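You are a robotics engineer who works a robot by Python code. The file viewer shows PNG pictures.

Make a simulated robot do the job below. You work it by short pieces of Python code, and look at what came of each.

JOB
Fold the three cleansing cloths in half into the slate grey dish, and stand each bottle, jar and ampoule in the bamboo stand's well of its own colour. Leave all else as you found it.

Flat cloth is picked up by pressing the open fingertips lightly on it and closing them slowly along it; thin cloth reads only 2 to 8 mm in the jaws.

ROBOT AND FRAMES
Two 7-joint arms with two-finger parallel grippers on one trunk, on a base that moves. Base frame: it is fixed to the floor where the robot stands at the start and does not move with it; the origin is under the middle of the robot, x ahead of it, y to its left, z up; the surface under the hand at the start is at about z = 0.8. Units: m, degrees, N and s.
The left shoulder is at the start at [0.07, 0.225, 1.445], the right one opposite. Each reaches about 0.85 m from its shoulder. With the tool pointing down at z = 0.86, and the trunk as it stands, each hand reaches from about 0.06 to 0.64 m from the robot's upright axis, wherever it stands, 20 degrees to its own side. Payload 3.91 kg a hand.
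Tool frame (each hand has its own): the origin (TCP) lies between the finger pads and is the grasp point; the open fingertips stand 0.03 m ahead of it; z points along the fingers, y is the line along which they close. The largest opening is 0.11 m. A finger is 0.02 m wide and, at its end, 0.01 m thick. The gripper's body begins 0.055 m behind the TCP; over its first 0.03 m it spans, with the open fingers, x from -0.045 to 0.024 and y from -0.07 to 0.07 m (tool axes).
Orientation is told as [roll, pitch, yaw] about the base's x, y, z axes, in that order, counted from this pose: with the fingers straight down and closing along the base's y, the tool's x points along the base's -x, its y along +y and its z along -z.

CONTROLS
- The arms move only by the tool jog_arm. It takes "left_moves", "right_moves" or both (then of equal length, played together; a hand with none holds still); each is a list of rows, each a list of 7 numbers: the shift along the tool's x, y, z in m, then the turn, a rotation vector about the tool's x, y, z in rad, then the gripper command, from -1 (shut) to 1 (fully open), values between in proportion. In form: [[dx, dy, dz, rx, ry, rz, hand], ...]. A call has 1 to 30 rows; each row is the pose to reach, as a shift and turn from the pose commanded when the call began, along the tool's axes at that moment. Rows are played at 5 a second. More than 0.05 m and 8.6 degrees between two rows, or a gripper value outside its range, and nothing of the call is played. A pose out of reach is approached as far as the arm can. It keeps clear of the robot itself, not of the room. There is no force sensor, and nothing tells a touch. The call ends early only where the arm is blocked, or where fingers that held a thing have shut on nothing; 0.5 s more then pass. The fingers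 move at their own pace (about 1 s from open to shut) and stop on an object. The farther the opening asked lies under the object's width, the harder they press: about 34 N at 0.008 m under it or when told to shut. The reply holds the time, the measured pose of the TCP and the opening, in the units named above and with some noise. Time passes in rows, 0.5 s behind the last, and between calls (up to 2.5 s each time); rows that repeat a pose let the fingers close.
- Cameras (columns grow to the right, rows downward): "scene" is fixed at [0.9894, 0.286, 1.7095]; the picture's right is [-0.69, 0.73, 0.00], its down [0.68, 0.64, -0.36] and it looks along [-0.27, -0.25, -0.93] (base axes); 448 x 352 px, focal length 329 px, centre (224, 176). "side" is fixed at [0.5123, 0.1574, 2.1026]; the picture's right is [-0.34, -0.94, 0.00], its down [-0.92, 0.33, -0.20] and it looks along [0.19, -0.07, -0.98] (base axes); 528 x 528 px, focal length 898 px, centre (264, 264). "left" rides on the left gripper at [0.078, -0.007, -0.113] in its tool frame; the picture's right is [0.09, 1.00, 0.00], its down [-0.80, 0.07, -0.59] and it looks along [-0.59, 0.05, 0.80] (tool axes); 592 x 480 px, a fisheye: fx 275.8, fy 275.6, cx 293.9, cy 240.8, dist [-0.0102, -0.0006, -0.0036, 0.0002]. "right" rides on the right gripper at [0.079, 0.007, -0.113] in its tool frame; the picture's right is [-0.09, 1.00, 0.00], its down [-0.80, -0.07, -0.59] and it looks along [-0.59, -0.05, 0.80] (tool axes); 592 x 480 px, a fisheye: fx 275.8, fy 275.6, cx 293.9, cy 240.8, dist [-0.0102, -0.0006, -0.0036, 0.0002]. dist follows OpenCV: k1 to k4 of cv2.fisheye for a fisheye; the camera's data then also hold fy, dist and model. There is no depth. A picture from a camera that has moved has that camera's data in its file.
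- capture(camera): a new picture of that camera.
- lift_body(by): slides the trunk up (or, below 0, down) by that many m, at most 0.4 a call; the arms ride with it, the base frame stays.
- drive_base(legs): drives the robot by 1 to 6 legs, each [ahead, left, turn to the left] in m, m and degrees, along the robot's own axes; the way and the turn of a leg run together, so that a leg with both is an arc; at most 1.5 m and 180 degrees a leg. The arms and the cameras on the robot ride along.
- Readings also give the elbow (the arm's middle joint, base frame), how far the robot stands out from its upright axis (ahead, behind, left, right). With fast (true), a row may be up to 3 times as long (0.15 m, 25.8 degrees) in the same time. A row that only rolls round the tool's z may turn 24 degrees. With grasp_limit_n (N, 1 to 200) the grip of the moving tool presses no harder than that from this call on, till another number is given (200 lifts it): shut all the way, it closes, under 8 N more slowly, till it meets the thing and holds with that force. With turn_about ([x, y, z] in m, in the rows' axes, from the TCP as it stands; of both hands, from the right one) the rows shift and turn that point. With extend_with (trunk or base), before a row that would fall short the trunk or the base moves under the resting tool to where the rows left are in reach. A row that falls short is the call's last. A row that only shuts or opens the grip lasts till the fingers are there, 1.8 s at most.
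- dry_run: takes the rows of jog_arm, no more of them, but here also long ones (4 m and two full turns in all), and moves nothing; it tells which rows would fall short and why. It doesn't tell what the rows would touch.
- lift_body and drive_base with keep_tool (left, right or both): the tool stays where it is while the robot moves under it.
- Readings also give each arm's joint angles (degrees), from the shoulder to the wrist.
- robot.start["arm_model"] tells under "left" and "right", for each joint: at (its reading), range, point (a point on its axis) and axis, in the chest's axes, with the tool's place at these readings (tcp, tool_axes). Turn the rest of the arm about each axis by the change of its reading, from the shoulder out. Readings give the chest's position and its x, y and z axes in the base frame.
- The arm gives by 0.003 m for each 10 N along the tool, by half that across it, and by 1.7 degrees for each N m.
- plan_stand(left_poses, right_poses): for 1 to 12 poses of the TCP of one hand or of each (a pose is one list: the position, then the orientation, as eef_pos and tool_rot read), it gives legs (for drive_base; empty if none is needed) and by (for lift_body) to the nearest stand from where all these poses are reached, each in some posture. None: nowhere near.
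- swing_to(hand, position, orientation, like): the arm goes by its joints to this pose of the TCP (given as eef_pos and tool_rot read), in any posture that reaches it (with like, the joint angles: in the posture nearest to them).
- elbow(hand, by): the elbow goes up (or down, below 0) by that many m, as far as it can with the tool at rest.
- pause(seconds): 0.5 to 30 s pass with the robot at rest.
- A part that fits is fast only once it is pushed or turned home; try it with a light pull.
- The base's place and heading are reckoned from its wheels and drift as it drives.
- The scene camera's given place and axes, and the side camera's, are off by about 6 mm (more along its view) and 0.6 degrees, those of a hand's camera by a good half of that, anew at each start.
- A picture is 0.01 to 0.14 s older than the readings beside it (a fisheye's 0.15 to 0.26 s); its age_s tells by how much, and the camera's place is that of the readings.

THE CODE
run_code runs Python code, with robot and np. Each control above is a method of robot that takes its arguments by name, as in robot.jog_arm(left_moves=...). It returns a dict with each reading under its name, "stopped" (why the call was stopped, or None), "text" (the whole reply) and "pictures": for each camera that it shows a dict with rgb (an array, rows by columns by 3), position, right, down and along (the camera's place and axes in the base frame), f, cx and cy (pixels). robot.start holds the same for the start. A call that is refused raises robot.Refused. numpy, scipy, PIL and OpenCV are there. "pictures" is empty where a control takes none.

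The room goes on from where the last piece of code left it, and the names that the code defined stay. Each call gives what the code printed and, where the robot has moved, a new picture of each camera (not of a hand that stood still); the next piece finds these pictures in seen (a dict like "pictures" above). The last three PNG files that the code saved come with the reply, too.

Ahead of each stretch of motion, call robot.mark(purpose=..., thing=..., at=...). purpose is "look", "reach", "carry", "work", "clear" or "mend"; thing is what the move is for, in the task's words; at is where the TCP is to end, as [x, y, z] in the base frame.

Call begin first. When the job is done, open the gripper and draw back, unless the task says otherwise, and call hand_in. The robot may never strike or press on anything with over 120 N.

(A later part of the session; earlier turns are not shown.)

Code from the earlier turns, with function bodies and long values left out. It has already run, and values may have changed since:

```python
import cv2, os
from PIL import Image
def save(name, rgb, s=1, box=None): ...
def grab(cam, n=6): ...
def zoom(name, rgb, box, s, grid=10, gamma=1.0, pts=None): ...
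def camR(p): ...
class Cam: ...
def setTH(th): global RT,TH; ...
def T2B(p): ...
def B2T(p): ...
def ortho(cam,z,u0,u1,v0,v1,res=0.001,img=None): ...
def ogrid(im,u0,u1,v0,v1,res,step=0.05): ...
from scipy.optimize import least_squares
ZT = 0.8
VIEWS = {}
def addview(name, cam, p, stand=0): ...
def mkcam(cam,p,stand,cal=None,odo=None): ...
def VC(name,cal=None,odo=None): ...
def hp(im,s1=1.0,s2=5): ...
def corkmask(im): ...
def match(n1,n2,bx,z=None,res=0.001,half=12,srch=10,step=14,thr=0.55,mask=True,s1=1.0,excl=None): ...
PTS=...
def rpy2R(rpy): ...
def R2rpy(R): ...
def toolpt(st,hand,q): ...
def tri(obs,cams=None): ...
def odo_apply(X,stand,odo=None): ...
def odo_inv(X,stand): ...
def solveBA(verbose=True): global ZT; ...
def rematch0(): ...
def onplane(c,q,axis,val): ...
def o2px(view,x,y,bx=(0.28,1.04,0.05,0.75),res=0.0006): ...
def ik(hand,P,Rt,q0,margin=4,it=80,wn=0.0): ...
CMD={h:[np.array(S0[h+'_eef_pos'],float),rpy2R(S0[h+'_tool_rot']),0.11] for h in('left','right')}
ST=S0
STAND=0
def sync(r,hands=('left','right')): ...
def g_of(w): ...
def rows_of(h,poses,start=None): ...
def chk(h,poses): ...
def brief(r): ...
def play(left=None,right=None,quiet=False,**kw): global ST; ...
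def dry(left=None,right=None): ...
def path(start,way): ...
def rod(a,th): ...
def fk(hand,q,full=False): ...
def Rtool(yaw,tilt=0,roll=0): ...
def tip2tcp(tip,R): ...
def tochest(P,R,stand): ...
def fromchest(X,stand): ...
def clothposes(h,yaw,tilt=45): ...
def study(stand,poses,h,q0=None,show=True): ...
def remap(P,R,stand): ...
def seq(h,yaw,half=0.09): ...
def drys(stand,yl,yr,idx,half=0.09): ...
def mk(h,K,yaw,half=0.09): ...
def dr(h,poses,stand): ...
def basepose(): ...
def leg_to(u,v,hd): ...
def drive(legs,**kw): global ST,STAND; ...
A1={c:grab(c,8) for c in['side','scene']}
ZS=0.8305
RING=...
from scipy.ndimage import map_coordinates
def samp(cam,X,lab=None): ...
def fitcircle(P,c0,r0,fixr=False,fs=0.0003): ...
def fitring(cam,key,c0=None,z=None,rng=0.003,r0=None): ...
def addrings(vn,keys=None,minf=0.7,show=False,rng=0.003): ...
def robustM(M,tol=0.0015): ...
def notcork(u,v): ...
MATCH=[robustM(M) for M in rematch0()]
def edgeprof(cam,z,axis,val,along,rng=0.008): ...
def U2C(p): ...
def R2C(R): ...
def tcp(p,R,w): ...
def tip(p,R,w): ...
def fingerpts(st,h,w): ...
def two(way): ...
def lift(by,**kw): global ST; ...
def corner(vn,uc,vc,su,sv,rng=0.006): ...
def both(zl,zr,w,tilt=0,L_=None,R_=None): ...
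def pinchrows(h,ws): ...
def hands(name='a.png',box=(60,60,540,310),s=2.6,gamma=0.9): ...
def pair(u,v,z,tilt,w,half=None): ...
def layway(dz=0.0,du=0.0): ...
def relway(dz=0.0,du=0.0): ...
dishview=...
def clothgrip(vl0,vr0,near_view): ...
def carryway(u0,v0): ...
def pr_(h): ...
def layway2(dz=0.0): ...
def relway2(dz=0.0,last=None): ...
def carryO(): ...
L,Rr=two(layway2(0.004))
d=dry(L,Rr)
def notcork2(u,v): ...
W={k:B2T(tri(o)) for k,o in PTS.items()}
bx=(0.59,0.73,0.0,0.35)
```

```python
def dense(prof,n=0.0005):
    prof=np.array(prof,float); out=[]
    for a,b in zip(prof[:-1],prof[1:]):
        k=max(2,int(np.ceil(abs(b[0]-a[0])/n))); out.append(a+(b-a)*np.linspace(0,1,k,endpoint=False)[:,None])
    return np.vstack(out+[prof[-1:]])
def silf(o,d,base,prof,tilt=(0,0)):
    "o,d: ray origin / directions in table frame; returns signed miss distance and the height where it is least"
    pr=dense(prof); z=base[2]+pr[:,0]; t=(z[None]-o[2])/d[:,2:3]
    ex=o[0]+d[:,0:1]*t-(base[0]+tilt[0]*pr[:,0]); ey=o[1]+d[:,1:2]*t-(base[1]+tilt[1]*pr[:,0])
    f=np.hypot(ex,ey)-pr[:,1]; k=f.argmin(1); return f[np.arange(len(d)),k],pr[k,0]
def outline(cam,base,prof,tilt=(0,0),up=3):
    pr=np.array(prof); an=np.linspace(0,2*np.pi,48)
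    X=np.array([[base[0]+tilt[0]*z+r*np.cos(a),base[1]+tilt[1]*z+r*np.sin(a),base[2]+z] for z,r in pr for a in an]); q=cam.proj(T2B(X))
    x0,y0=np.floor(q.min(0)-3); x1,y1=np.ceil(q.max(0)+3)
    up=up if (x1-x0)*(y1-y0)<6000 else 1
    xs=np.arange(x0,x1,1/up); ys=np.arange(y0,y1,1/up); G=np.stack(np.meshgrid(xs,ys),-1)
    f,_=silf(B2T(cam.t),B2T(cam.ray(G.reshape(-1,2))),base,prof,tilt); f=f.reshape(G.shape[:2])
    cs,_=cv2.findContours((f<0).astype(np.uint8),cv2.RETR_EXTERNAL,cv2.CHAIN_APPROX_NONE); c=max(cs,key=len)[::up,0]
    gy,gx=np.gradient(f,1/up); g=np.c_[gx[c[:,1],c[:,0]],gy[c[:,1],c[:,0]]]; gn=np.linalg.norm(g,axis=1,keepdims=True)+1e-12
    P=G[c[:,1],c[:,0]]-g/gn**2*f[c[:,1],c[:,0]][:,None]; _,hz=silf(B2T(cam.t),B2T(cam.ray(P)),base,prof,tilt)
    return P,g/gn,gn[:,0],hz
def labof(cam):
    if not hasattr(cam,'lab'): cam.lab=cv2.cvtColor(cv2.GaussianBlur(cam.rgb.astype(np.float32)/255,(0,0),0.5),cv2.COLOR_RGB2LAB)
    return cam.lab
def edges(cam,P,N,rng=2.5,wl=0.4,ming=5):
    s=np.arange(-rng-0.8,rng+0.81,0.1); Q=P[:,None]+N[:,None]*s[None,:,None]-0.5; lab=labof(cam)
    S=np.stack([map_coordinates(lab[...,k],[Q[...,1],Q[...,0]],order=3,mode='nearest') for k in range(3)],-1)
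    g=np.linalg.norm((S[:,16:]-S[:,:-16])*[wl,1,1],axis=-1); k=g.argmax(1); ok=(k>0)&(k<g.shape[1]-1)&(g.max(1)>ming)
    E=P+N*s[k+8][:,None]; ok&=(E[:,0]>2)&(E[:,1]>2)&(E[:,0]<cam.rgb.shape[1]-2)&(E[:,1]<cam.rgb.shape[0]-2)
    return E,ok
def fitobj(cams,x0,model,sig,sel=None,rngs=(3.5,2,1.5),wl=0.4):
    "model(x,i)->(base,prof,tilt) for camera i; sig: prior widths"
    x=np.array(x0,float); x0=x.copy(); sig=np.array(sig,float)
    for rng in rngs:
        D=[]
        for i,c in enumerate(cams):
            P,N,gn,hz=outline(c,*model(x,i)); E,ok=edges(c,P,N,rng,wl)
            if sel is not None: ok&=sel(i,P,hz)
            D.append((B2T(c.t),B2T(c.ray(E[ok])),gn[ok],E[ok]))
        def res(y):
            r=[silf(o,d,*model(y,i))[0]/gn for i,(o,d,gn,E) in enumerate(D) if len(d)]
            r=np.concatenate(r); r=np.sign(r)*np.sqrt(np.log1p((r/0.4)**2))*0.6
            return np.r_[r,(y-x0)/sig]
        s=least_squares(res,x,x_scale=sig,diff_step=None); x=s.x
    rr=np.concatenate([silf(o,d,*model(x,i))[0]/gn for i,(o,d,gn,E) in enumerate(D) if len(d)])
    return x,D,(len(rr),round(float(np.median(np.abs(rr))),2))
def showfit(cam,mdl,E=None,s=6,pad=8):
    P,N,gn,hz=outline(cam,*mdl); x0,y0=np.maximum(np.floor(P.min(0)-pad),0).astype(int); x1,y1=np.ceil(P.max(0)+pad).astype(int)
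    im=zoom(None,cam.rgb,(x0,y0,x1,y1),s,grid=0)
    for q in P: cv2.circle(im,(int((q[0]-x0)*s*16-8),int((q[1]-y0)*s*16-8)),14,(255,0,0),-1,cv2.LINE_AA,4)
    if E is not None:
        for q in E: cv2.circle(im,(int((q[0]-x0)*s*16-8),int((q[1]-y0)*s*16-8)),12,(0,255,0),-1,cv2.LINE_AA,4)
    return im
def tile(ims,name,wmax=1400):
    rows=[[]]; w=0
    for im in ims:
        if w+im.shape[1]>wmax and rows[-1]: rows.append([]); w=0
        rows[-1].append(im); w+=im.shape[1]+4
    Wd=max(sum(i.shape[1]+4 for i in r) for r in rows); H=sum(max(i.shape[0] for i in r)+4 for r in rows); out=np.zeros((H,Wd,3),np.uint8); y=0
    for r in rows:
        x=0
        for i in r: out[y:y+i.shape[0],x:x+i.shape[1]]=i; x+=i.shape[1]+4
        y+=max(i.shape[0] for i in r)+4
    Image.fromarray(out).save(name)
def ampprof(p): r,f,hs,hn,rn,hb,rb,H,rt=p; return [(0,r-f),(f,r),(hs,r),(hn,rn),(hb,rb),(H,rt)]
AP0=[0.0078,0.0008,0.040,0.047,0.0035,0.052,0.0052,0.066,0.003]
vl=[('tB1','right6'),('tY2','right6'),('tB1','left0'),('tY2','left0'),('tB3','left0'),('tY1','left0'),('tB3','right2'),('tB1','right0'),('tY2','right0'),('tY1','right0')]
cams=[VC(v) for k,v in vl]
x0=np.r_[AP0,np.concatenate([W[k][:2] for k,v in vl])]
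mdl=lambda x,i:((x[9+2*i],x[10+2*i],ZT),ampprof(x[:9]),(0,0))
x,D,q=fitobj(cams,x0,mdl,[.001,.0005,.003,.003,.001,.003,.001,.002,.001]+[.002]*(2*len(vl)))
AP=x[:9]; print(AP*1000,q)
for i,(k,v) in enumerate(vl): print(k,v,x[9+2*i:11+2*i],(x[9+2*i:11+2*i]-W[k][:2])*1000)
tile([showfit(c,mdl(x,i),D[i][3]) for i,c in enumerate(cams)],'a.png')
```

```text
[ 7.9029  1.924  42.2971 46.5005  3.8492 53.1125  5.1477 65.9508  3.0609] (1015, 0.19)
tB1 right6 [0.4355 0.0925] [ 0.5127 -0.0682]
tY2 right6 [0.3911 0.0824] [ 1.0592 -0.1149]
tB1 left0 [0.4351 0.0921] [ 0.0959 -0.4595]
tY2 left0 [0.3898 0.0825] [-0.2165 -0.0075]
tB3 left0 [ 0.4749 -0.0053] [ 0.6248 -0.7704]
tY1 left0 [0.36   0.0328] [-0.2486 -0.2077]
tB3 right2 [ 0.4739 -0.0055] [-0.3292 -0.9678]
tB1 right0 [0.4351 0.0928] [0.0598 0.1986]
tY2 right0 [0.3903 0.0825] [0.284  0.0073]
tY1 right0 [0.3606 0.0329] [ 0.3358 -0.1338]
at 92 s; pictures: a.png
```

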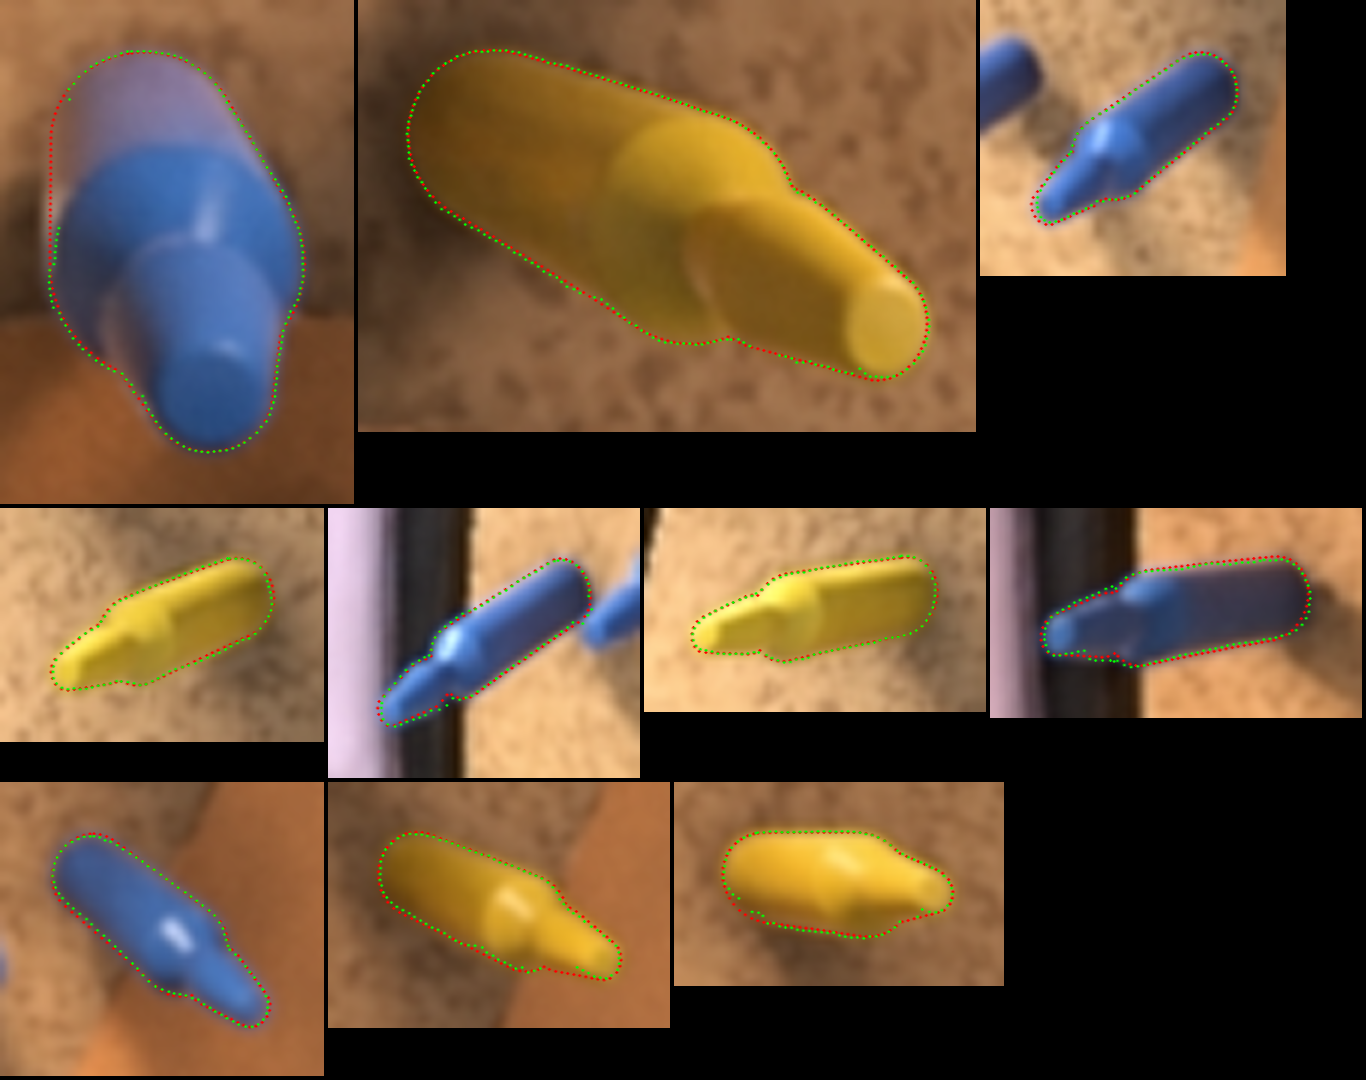

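```python
def botprof(p): r,f,hs,hn,rc,H=p; return [(0,r-f),(f,r),(hs,r),(hs+(hn-hs)*0.55,r*0.88),(hn,rc),(H,rc)]
def jarprof(p): r,f,hs,rc,H=p; return [(0,r-f),(f,r),(hs,r),(hs+0.002,rc),(H,rc)]
OB={}; ims=[]
for key,p0,pf,vs_ in[('cPk',[.0185,.002,.078,.09,.0115,.115],botprof,['right4','right5','side1']),('cO',[.021,.002,.072,.084,.0125,.104],botprof,['right3','side1']),('cBr',[.015,.002,.048,.058,.0075,.09],botprof,['right3','side1']),
                     ('cG',[.017,.002,.03,.0165,.044],jarprof,['right0','right2','right3','side1']),('cP',[.0255,.002,.033,.025,.048],jarprof,['side1','scene1'])]:
    cams=[VC(v) for v in vs_]; n=len(p0); m=lambda x,i:((x[n],x[n+1],ZT),pf(x[:n]),(0,0))
    sig=[.002,.0007,.006,.006,.002,.002] if n==6 else [.002,.0007,.004,.002,.002]
    x,D,q=fitobj(cams,np.r_[p0,W[key][:2]],m,sig+[.002,.002],rngs=(3,2,1.5)); OB[key]=(x[n:],pf(x[:n])); print(key,x[:n]*1000,x[n:],q)
    ims+=[showfit(c,m(x,i),D[i][3],s=3.5) for i,c in enumerate(cams)]
tile(ims,'a.png')
# well floors: shift of the floor's edge in the top-down view of right3
o=B2T(VC('right3').t); print('cam',o)
for k,ufl,r in[('wP',0.698,0.0265),('wBr',0.6882,0.016),('wPk',0.6915,0.0197)]:
    ue=W[k][0]+r; print(k,'floor z',o[2]-(o[2]-ZS)*(ue-o[0])/(ufl-o[0]))
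zoom('b.png',VIEWS['right3']['p']['rgb'],(0,60,200,420),3.5,grid=20,gamma=0.7)
zoom('c.png',A1['scene']['rgb'],(30,0,210,150),7,gamma=0.6)
```

```text
cPk [ 19.4043   1.6835  81.2657  87.6556  11.0844 113.27  ] [0.7665 0.3101] (567, 0.3)
cO [ 21.8519   1.5022  72.6091  78.957   12.2927 103.0228] [0.7727 0.114 ] (254, 0.31)
cBr [15.073   2.1131 54.3035 58.1782  8.3076 87.4551] [0.7593 0.2042] (153, 0.24)
cG [17.4482  3.5111 29.3519 16.8719 46.4862] [0.5572 0.0435] (423, 0.22)
cP [20.9575  2.2675 36.8456 25.5013 49.4151] [0.8516 0.0137] (153, 0.19)
cam [0.6005 0.1707 1.0766]
wP floor z 0.8079504498174873
wBr floor z 0.8079308455526957
wPk floor z 0.8086965088737985
at 92 s; pictures: a.png, b.png, c.png
```

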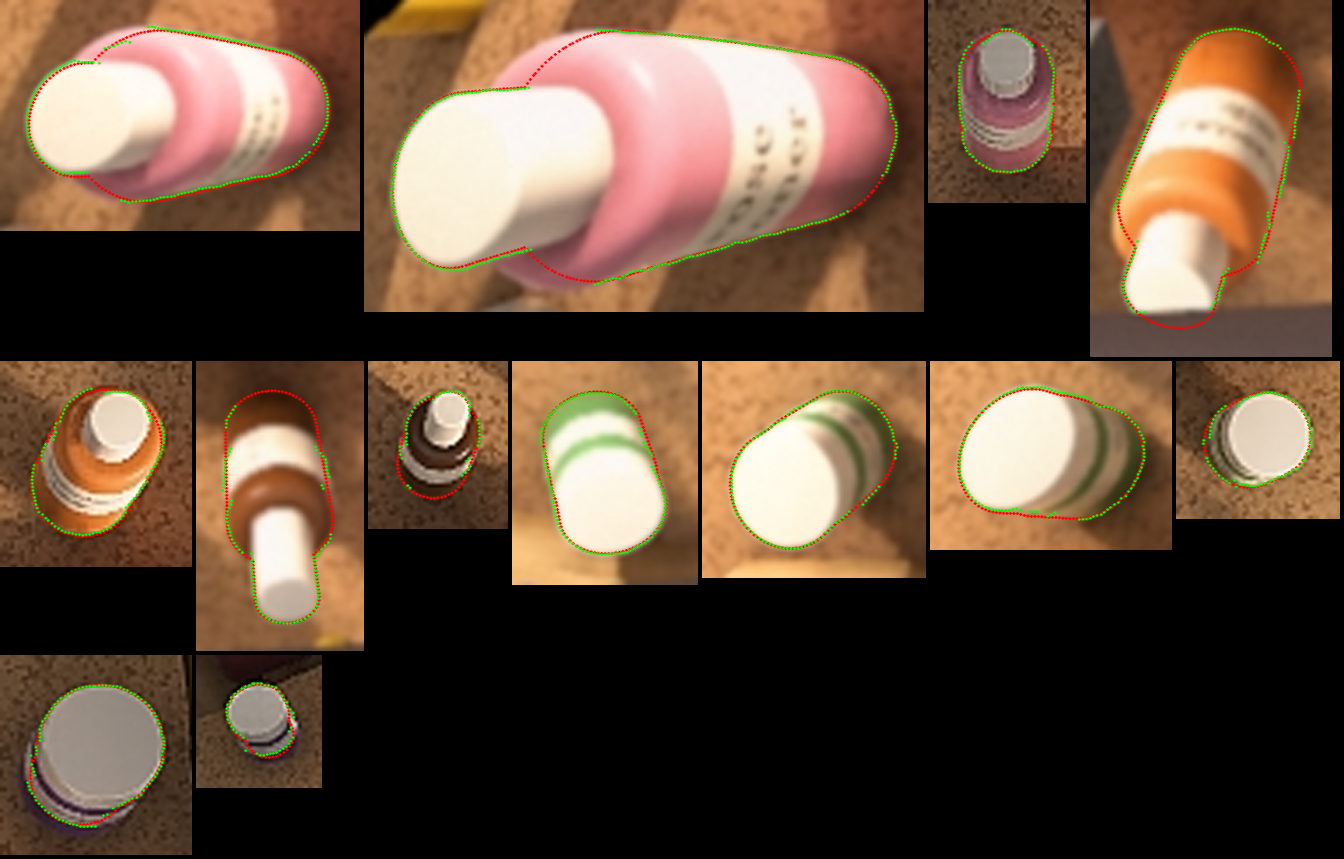

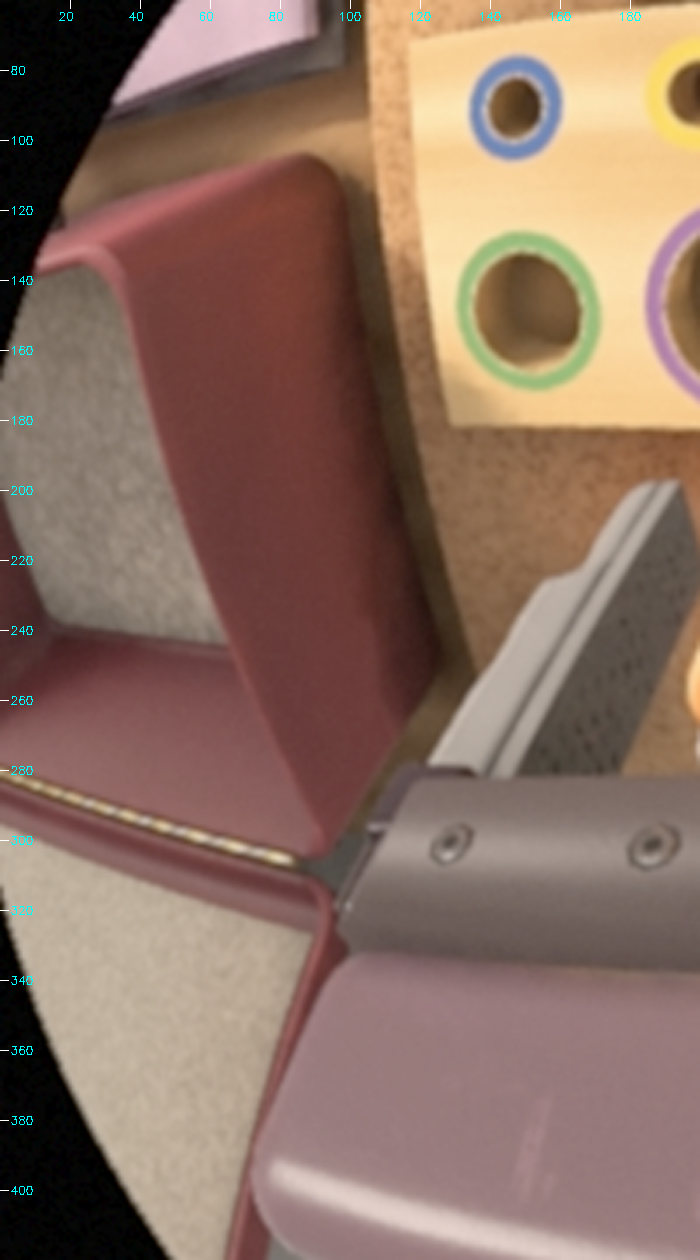

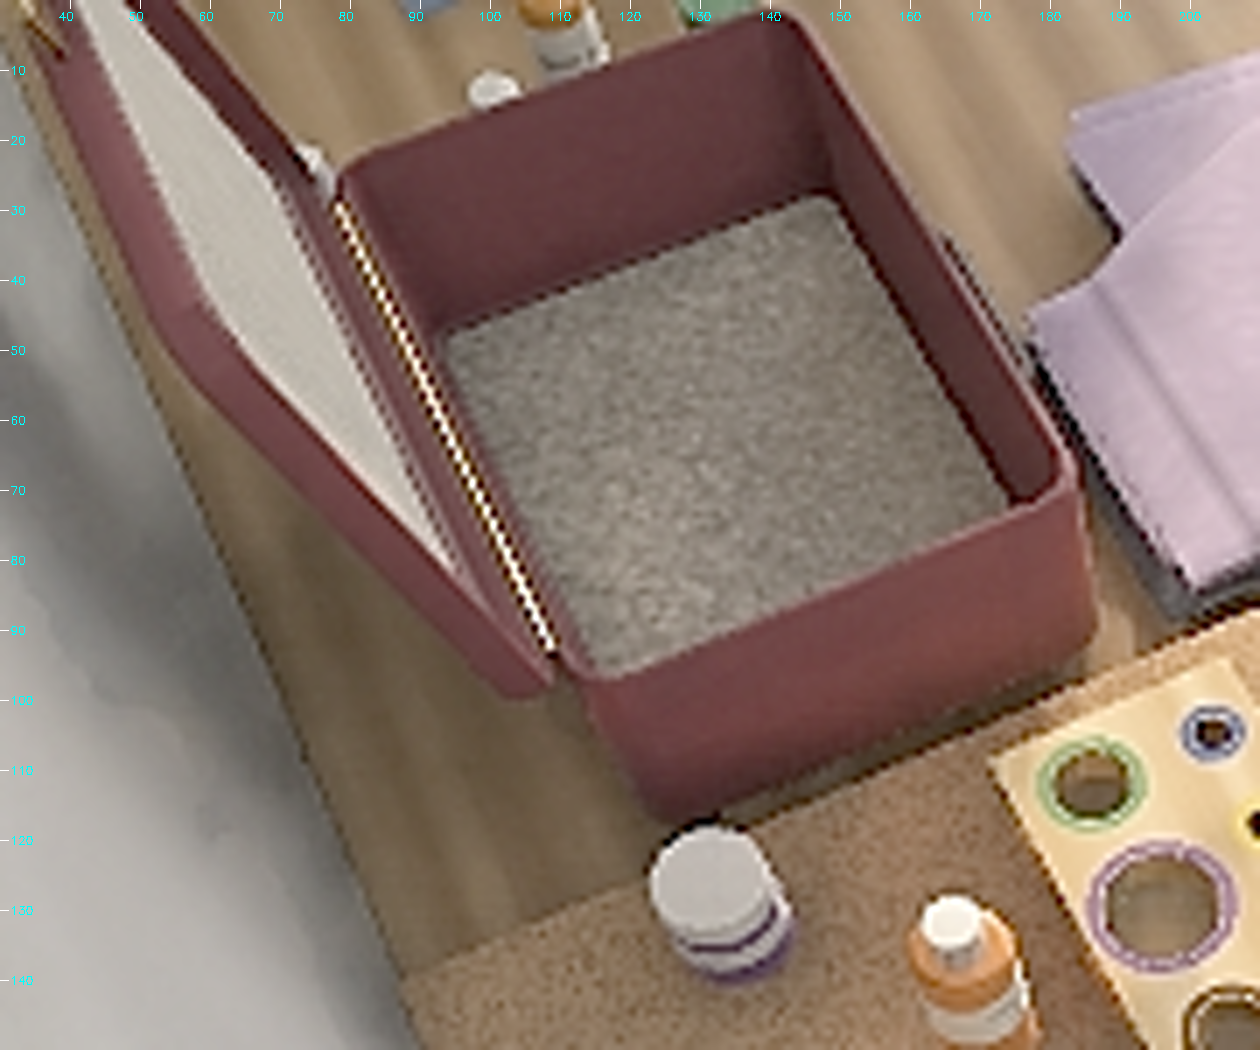

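```python
print('case near top',B2T(tri({'right3':(33,135),'scene1':(181.5,71)})),'far top',B2T(tri({'right3':(92.5,299),'scene1':(116,97.3)})))
print('lid hinge',B2T(tri({'right3':(84,306),'scene1':(108.8,93)})))
print('case foot',B2T(tri({'right3':(96,110),'scene1':(186,91)})))
for q in[(88,330),(64,419)]: print('lid side',onplane(VC('right3'),q,1,-0.052))
for q in[(102,99.5),(56,53)]: print('lid side',onplane(VC('scene1'),q,1,-0.052))
ITEM={'Y3':W['tY3'][:2],'Y1':W['tY1'][:2],'Y2':W['tY2'][:2],'B1':W['tB1'][:2],'B2':W['tB2'][:2],'B3':W['tB3'][:2],'G':OB['cG'][0],'P':OB['cP'][0],'O':OB['cO'][0],'Br':OB['cBr'][0],'Pk':OB['cPk'][0]}
def dr1(h,poses):
    try: t=robot.dry_run(**{h+'_moves':rows_of(h,poses)})['text']
    except robot.Refused as e: return 'REF '+str(e)
    return 'ok' if 'every row' in t else t[:170]
up=[tip([0.84,0.38,0.92],Rtool(90,22),0.03)]
for name,wk in[('Y3','wy2'),('Y3','wy1')]:
  for yaw in(0,30,60,90):
    it=ITEM[name]; w=W[wk]
    print(name,wk,yaw,dr1('right',up+[tip([it[0],it[1],0.93],Rtool(yaw,15),.03),tip([*it,0.88],Rtool(yaw),.03),tip([*it,0.826],Rtool(yaw),.03),tip([it[0],it[1],0.88],Rtool(yaw),.03),tip([0.76,0.255,0.96],Rtool(yaw),.03),tip([w[0],w[1],0.87],Rtool(yaw),.03),tip([w[0],w[1],0.834],Rtool(yaw),.03)]))
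```

```text
case near top [ 0.6361 -0.075   0.8877] far top [ 0.8552 -0.0714  0.8893]
lid hinge [ 0.8686 -0.0917  0.8946]
case foot [ 0.638  -0.0659  0.7863]
lid side [ 0.8554 -0.052   0.9373]
lid side [ 0.877  -0.052   1.0521]
lid side [ 0.8924 -0.052   0.9284]
lid side [ 0.9282 -0.052   1.1312]
Y3 wy2 0 ok
Y3 wy2 30 ok
Y3 wy2 60 ok
Y3 wy2 90 ok
Y3 wy1 0 ok
Y3 wy1 30 ok
Y3 wy1 60 ok
Y3 wy1 90 ok
at 92 s; pictures: scene, side
```

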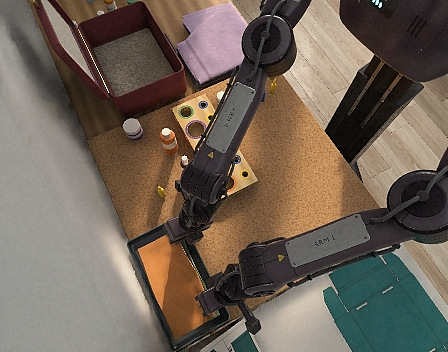

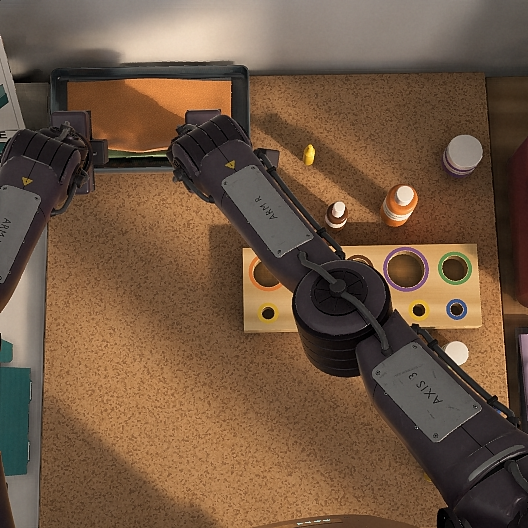

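```python
ZF=0.808
PROF={k:ampprof(AP) for k in['Y1','Y2','Y3','B1','B2','B3']}
PROF.update(Pk=[(0,.0177),(.0017,.0194),(.084,.0194),(.089,.016),(.091,.0111),(.1145,.0111)],O=[(0,.0202),(.0016,.0218),(.074,.0218),(.079,.018),(.081,.0123),(.104,.0123)],
            Br=[(0,.0133),(.0017,.015),(.054,.015),(.058,.012),(.06,.0083),(.089,.0083)],G=[(0,.0157),(.0017,.0174),(.030,.0174),(.032,.0169),(.046,.0169)],P=[(0,.0243),(.0017,.026),(.035,.026),(.037,.0255),(.049,.0255)])
POS={k:np.array([*ITEM[k],ZT]) for k in ITEM}
BOXES={'stand':(0.596,0.716,0.0,0.342,0,0.8305),'case':(0.63,0.87,-0.4,-0.066,0,0.892),'lid':(0.86,0.94,-0.4,-0.066,0.89,1.12),'dish':(0.84,1.0,0.328,0.628,0,0.831),'wall':(1.0,1.2,-1,1,0,2),'towels':(0.32,0.61,-0.4,-0.04,0,0.83)}
def boxpts(x,y,z,d=0.006):
    g=[np.linspace(a,b,max(2,int(abs(b-a)/d)+2)) for a,b in(x,y,z)]; G=np.stack(np.meshgrid(*g,indexing='ij'),-1)
    m=np.zeros(G.shape[:3],bool); m[[0,-1]]=1; m[:,[0,-1]]=1; m[:,:,[0,-1]]=1; return G[m]
BODY=np.vstack([boxpts((-.024,.024),(-.071,.071),(-.11,-.055),.008),boxpts((-.046,-.02),(-.025,.025),(-.11,-.055),.008),boxpts((.06,.108),(-.022,.028),(-.15,-.10),.01),boxpts((-.05,.05),(-.05,.05),(-.24,-.115),.015)])
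FING=np.vstack([boxpts((-.01,.01),(0,.012),(.008,.03),.004),boxpts((-.011,.011),(0,.018),(-.055,.008),.005)])
def clear(poses,held=None,hz=None,skip=(),start=None):
    a=[CMD['right'] if start is None else start]+list(poses); best={}
    for i in range(len(a)-1):
        for s in(0.33,0.67,1.0):
            P=a[i][0]*(1-s)+a[i+1][0]*s; R=a[i+1][1] if s>.5 else a[i][1]; w=a[i][2]*(1-s)+a[i+1][2]*s
            if held: w=2*PROF[held][1][1]
            F=FING+[0,w/2,0]; pts=[BODY,F,F*[1,-1,1]]; X=B2T(odo_apply(P+np.vstack(pts)@R.T,STAND)); H=None
            if held:
                r=PROF[held][1][1]; an=np.linspace(0,2*np.pi,16)
                H=B2T(odo_apply(P+np.array([[r*np.cos(t),r*np.sin(t),0.03+z] for t in an for z in np.linspace(0,hz,5)])@R.T,STAND))
            XX=X if H is None else np.vstack([X,H])
            for k,p in POS.items():
                if k==held or k in skip: continue
                pr=np.array(PROF[k]); dz=XX[:,2]-p[2]; rr=np.interp(dz,pr[:,0],pr[:,1]); dr_=np.hypot(XX[:,0]-p[0],XX[:,1]-p[1])-rr
                d=np.where(dz>pr[-1,0],np.hypot(np.maximum(dr_,0),dz-pr[-1,0]),dr_).min()
                if d<best.get(k,(9,))[0]: best[k]=(d,i+1)
            for k,b in BOXES.items():
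                if k in skip: continue
                e=np.maximum(np.array(b[0::2])-XX,XX-np.array(b[1::2])); d=(np.linalg.norm(np.maximum(e,0),axis=1)+np.minimum(e.max(1),0)).min()
                if d<best.get(k,(9,))[0]: best[k]=(d,i+1)
    o=sorted(best.items(),key=lambda t:t[1][0]); print('  clearance mm:',[(k,round(float(d)*1000),i) for k,(d,i) in o[:5]]); return o[0][1][0]
WA=0.034
it=POS['Y3']
last=[(5,tip([0.76,0.565,0.935],Rtool(-85,16),0.045),tip([0.838,0.33,0.935],Rtool(66,14),WA)),
      (5,tip([0.64,0.56,0.95],Rtool(-70,10),0.045),tip([0.853,0.255,0.925],Rtool(32,4),WA)),
      (4,tip([0.58,0.56,0.95],Rtool(-60,8),0.045),tip([it[0],it[1],0.885],Rtool(20,0),WA))]
L,Rr=two(relway2(0.004,last=last)); print(chk('left',L),chk('right',Rr)); c=clear(Rr,skip=('dish',)); d=dry(L,Rr)
if 'every row' in d['text'] and c>0.008:
    robot.mark(purpose='clear',thing='orange cleansing cloth',at=Rr[9][0].tolist())
    r=play(L[:10],Rr[:10],quiet=True)
    robot.mark(purpose='reach',thing='yellow ampoule',at=Rr[-1][0].tolist())
    r=play(L[10:],Rr[10:]); dishview()
```

```text
(24, np.float64(0.0264), np.float64(3.23)) (24, np.float64(0.0186), np.float64(7.08))
  clearance mm: [('Y3', 24, 24), ('Pk', 31, 1), ('wall', 80, 24), ('stand', 80, 1), ('Br', 86, 24)]
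every row is in reach
t 98.9 stopped None base [0.3007, 0.2045, -8.5] chest [0.3059, 0.2039, 1.371]
  left uvz [0.5752 0.5617 0.9793] err mm [-0.1  1.8 -0.4] rot [6.9, -4.0, -79.0] w 0.046 q [79.5, 56.1, -104.7, 117.8, -66.0, -22.1, 77.7] elb [0.3805 0.79   1.333 ]
  right uvz [0.8553 0.2421 0.9144] err mm [-0.3  1.2 -0.6] rot [-0.1, -0.1, 1.8] w 0.0352 q [64.4, 7.2, -61.1, 23.2, -73.1, -31.8, 84.3] elb [0.6006 0.1097 1.25  ]
at 99 s; pictures: scene, right, left, side, a.png
```

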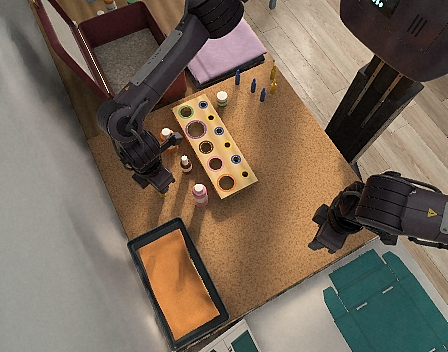

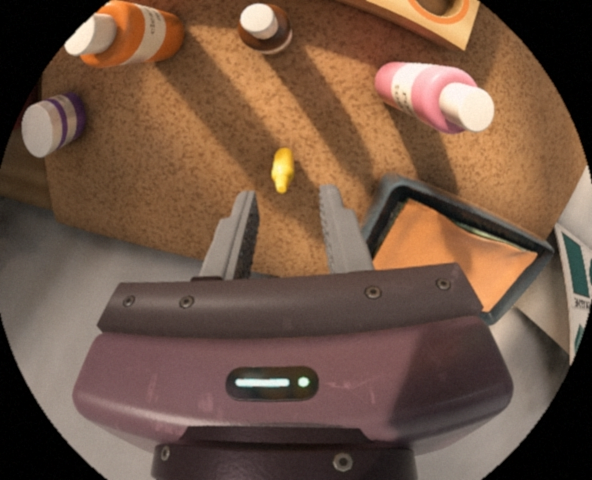

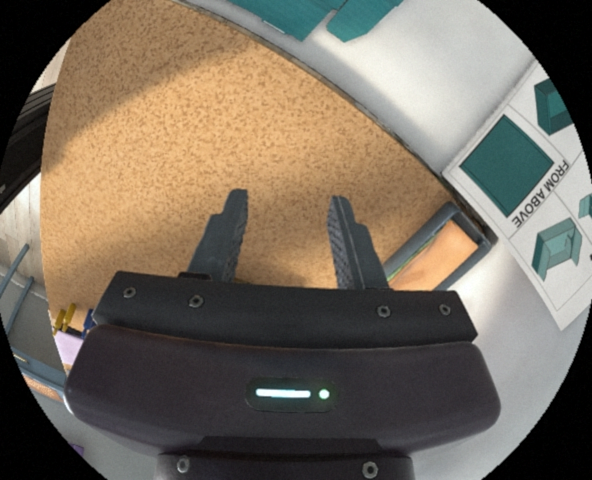

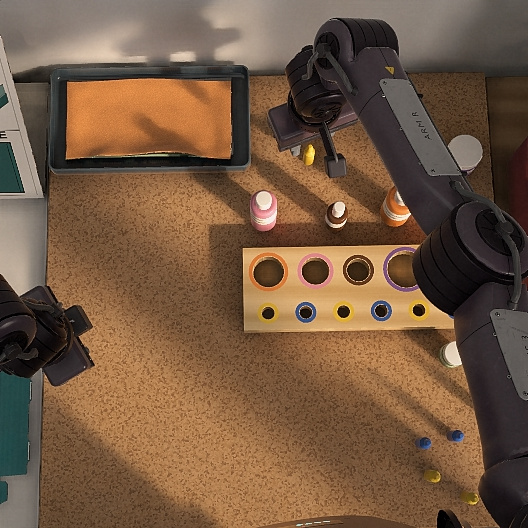

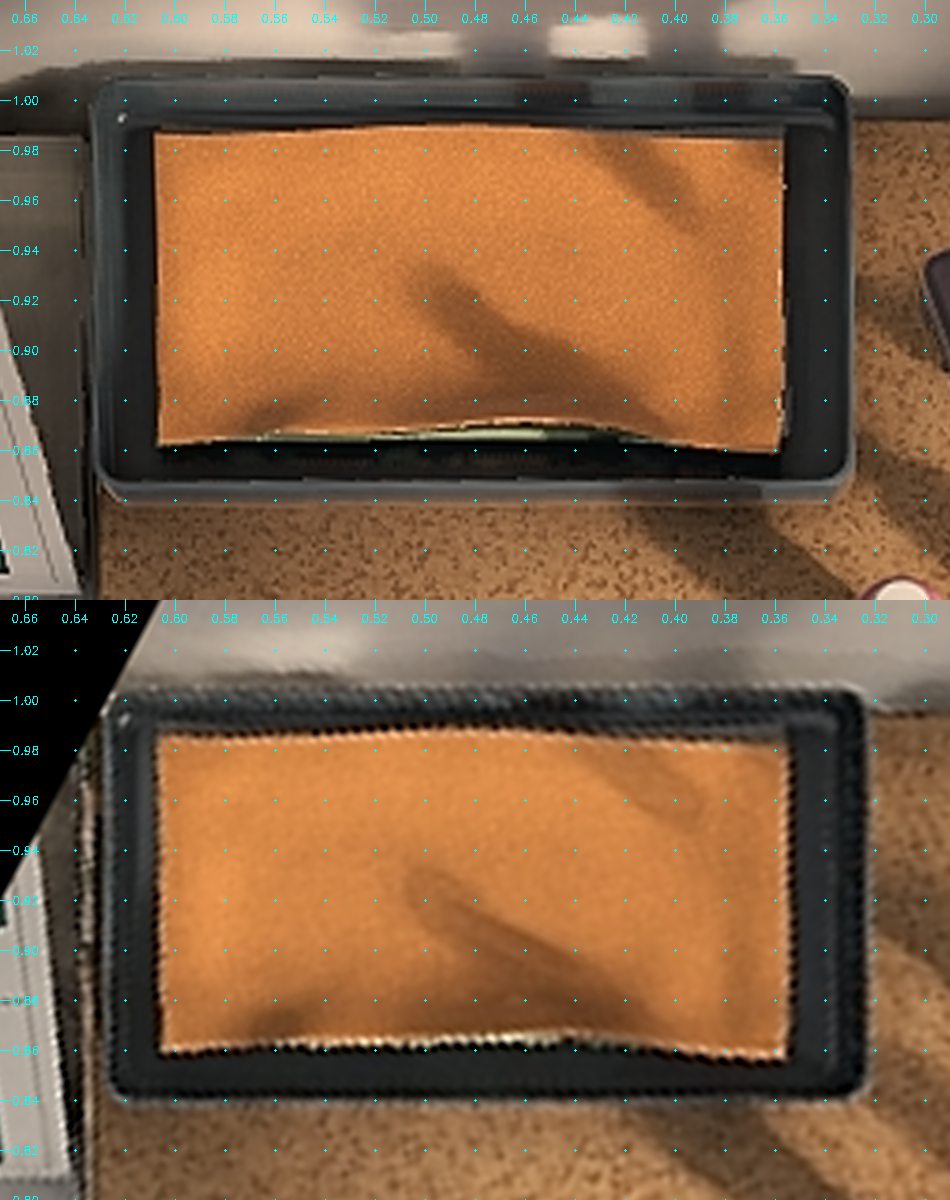

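```python
p=grab('right',6); addview('right7','right',p,STAND); cam=VC('right7')
def fitstanding(cam,key,show=None,rngs=(4,2.5,1.5)):
    m=lambda x,i:((x[0],x[1],POS[key][2]),PROF[key],(0,0))
    x,D,q=fitobj([cam],POS[key][:2],m,[.003,.003],rngs=rngs); print(key,x,'shift mm',(x-POS[key][:2])*1000,q)
    if show is not None: show.append(showfit(cam,m(x,0),D[0][3],s=4))
    return x
ims=[]; 
for k in['Y3','P','O','Br','Pk']: globals()['m_'+k]=fitstanding(cam,k,ims)
tile(ims,'a.png')
zoom('b.png',p['rgb'],(350,160,570,335),6,gamma=0.9)
zoom('c.png',grab('left',6)['rgb'],(370,190,510,300),8,gamma=1.0)
```

```text
Y3 [0.8575 0.2384] shift mm [ 1.4969 -2.6475] (100, 0.19)
P [0.8521 0.0105] shift mm [ 0.4546 -3.217 ] (160, 0.58)
O [0.7729 0.1115] shift mm [ 0.2353 -2.439 ] (175, 0.21)
Br [0.7615 0.2027] shift mm [ 2.1865 -1.5461] (109, 0.3)
Pk [0.767  0.3081] shift mm [ 0.5243 -2.0345] (224, 0.2)
at 99 s; pictures: a.png, b.png, c.png
```

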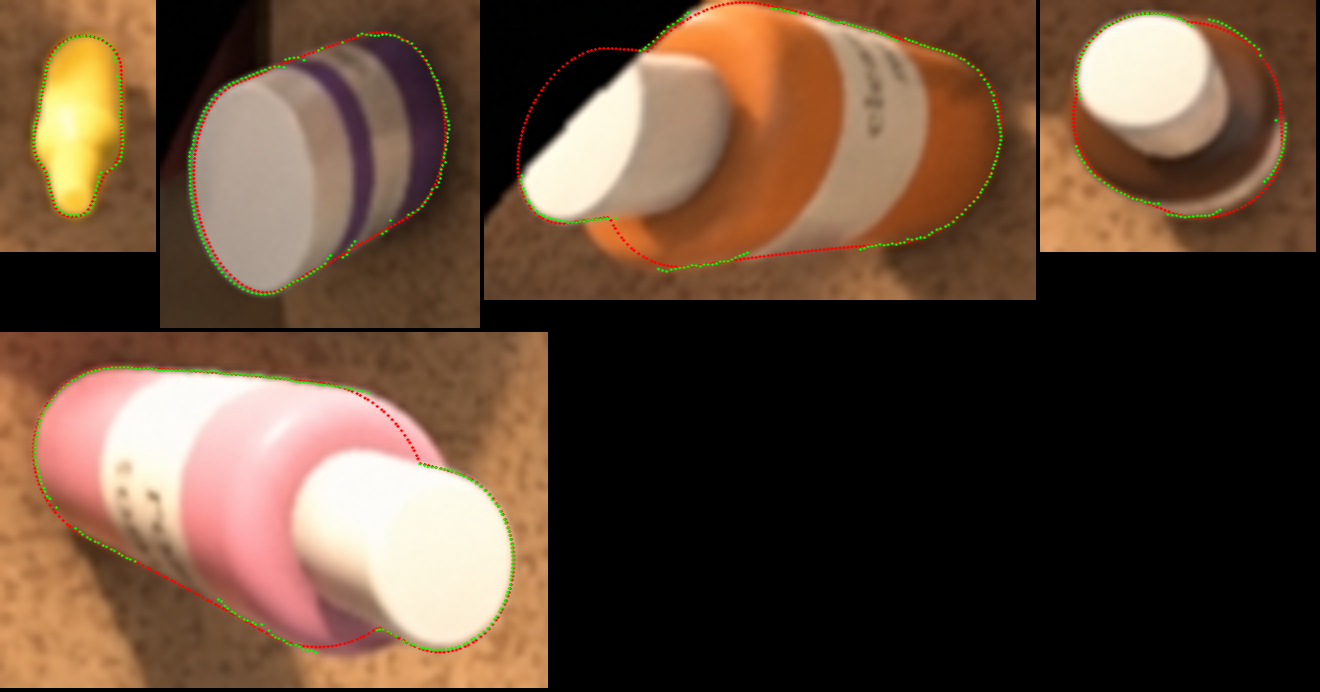

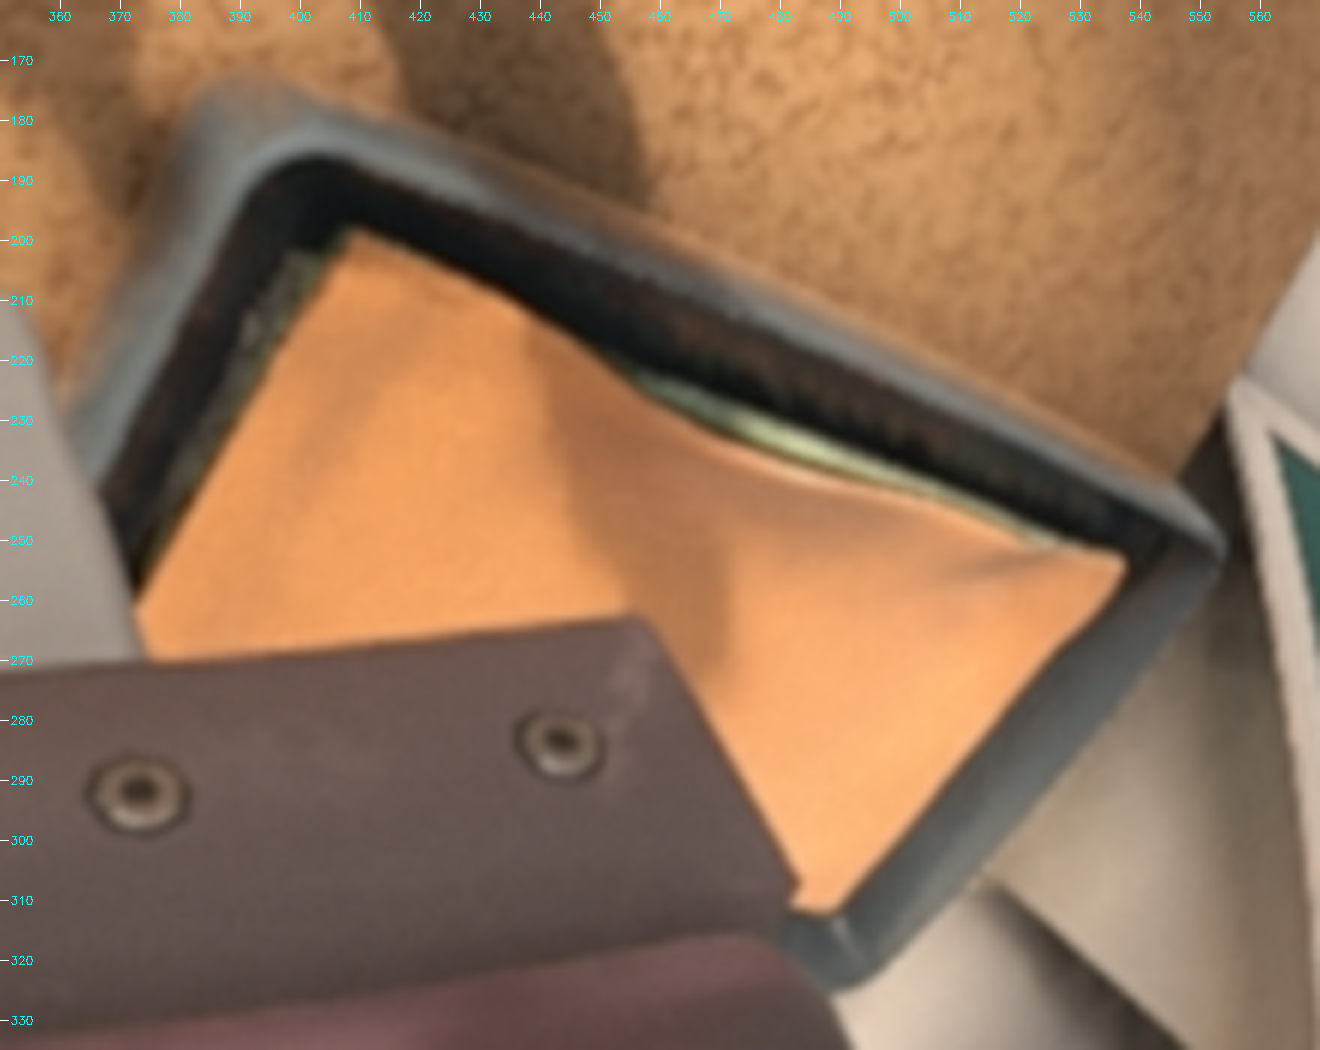

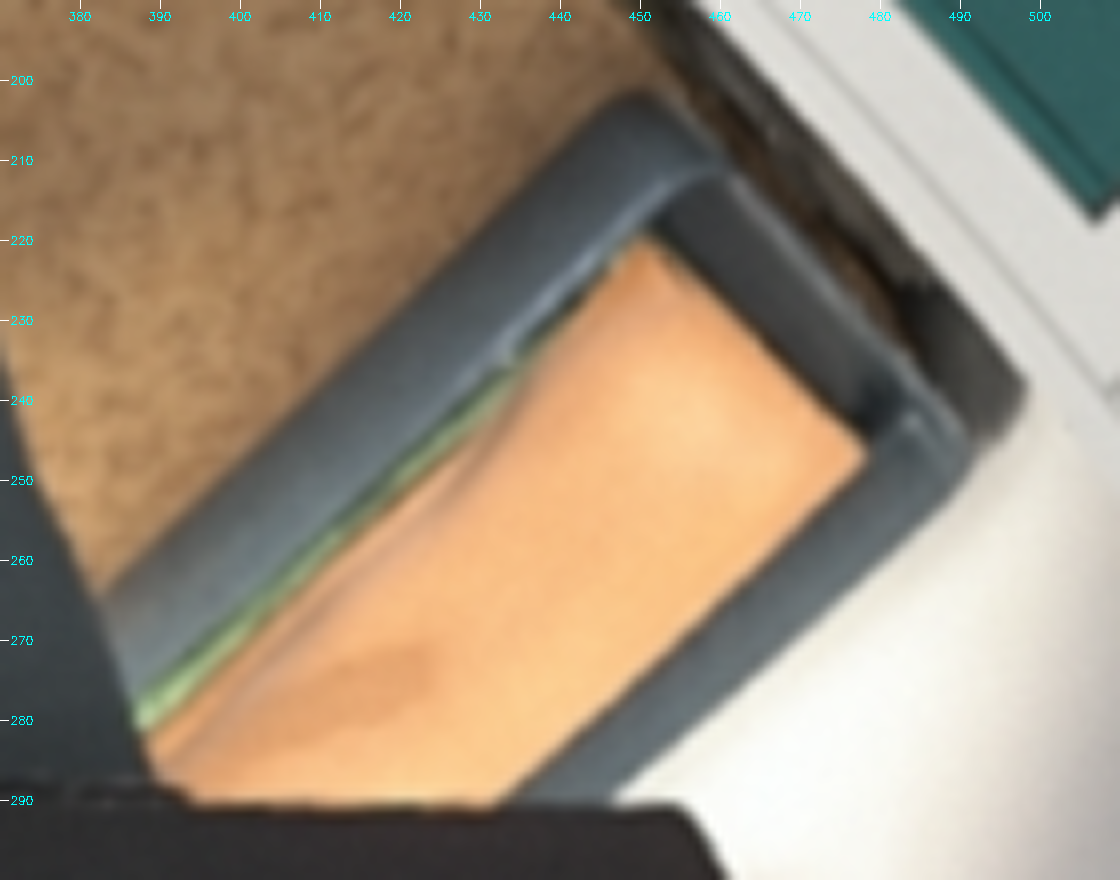

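```python
for q in[(408.5,198.5),(440,213),(458,226),(473,234),(490,240),(510,245),(537.5,253.5)]:
    print(q,[onplane(cam,q,0,u) for u in(0.858,0.866)])
def measured(h='right'): return B2T(odo_apply(np.array(ST[h+'_eef_pos']),STAND))
def cmd_uvz(h='right'): return B2T(odo_apply(CMD[h][0],STAND))
def resync(h='right'):
    "make my record of the commanded pose equal the measured one (in free air), so that moves count from where the hand is"
    sync(ST,(h,))
def one(way,start=None): return path(CMD['right'] if start is None else start,way)
HG={k:0.027 for k in['Y1','Y2','Y3','B1','B2','B3']}
resync(); Rg=Rtool(20,0); xy=m_Y3; zg=ZT+HG['Y3']
Rr=one([(3,*tip([*xy,0.862],Rg,WA)),(4,*tip([*xy,zg],Rg,WA))]); print(chk('right',Rr)); POS['Y3'][:2]=xy; c=clear(Rr); d=dry(right=Rr)
if 'every row' in d['text']:
    robot.mark(purpose='reach',thing='yellow ampoule',at=Rr[-1][0].tolist())
    r=play(right=Rr)
    p=grab('right',4); cam=mkcam('right',p,STAND); ims=[]; x=fitstanding(cam,'Y3',ims); print('tool',measured(),'item-tool',(x-measured()[:2])*1000)
    tile(ims+[zoom(None,p['rgb'],(220,140,360,290),6)],'a.png')
```

```text
(408.5, 198.5) [array([0.858 , 0.357 , 0.8123]), array([0.866 , 0.3708, 0.7901])]
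(440, 213) [array([0.858 , 0.3918, 0.8208]), array([0.866 , 0.4091, 0.7995])]
(458, 226) [array([0.858 , 0.4067, 0.8367]), array([0.866 , 0.4256, 0.817 ])]
(473, 234) [array([0.858 , 0.4249, 0.8425]), array([0.866 , 0.4457, 0.8234])]
(490, 240) [array([0.858 , 0.4543, 0.8414]), array([0.866 , 0.4781, 0.8222])]
(510, 245) [array([0.858 , 0.5027, 0.8332]), array([0.866 , 0.5315, 0.8132])]
(537.5, 253.5) [array([0.858 , 0.593 , 0.8216]), array([0.866 , 0.6312, 0.8004])]
(7, np.float64(0.0116), np.float64(0.11))
  clearance mm: [('Y3', 9, 5), ('Pk', 35, 7), ('dish', 56, 7), ('Br', 68, 7), ('O', 76, 7)]
every row is in reach
t 101.2 stopped None base [0.3007, 0.2045, -8.5] chest [0.3059, 0.2041, 1.3709]
  left uvz [0.575  0.562  0.9788] err mm [-0.2  2.2 -0.9] rot [6.8, -4.0, -79.0] w 0.046 q [79.5, 56.2, -104.7, 117.7, -66.0, -22.1, 77.6] elb [0.3805 0.79   1.333 ]
  right uvz [0.8589 0.2392 0.8576] err mm [1.6 0.4 0.8] rot [-0.1, 0.1, 1.3] w 0.0352 q [60.7, 0.0, -37.0, 4.8, -50.4, -47.3, 52.3] elb [0.59   0.1409 1.238 ]
Y3 [0.8591 0.2406] shift mm [1.6194 2.2128] (148, 0.18)
tool [0.8589 0.2392 0.8576] item-tool [0.2085 1.3158]
at 101 s; pictures: scene, right, side, a.png
```

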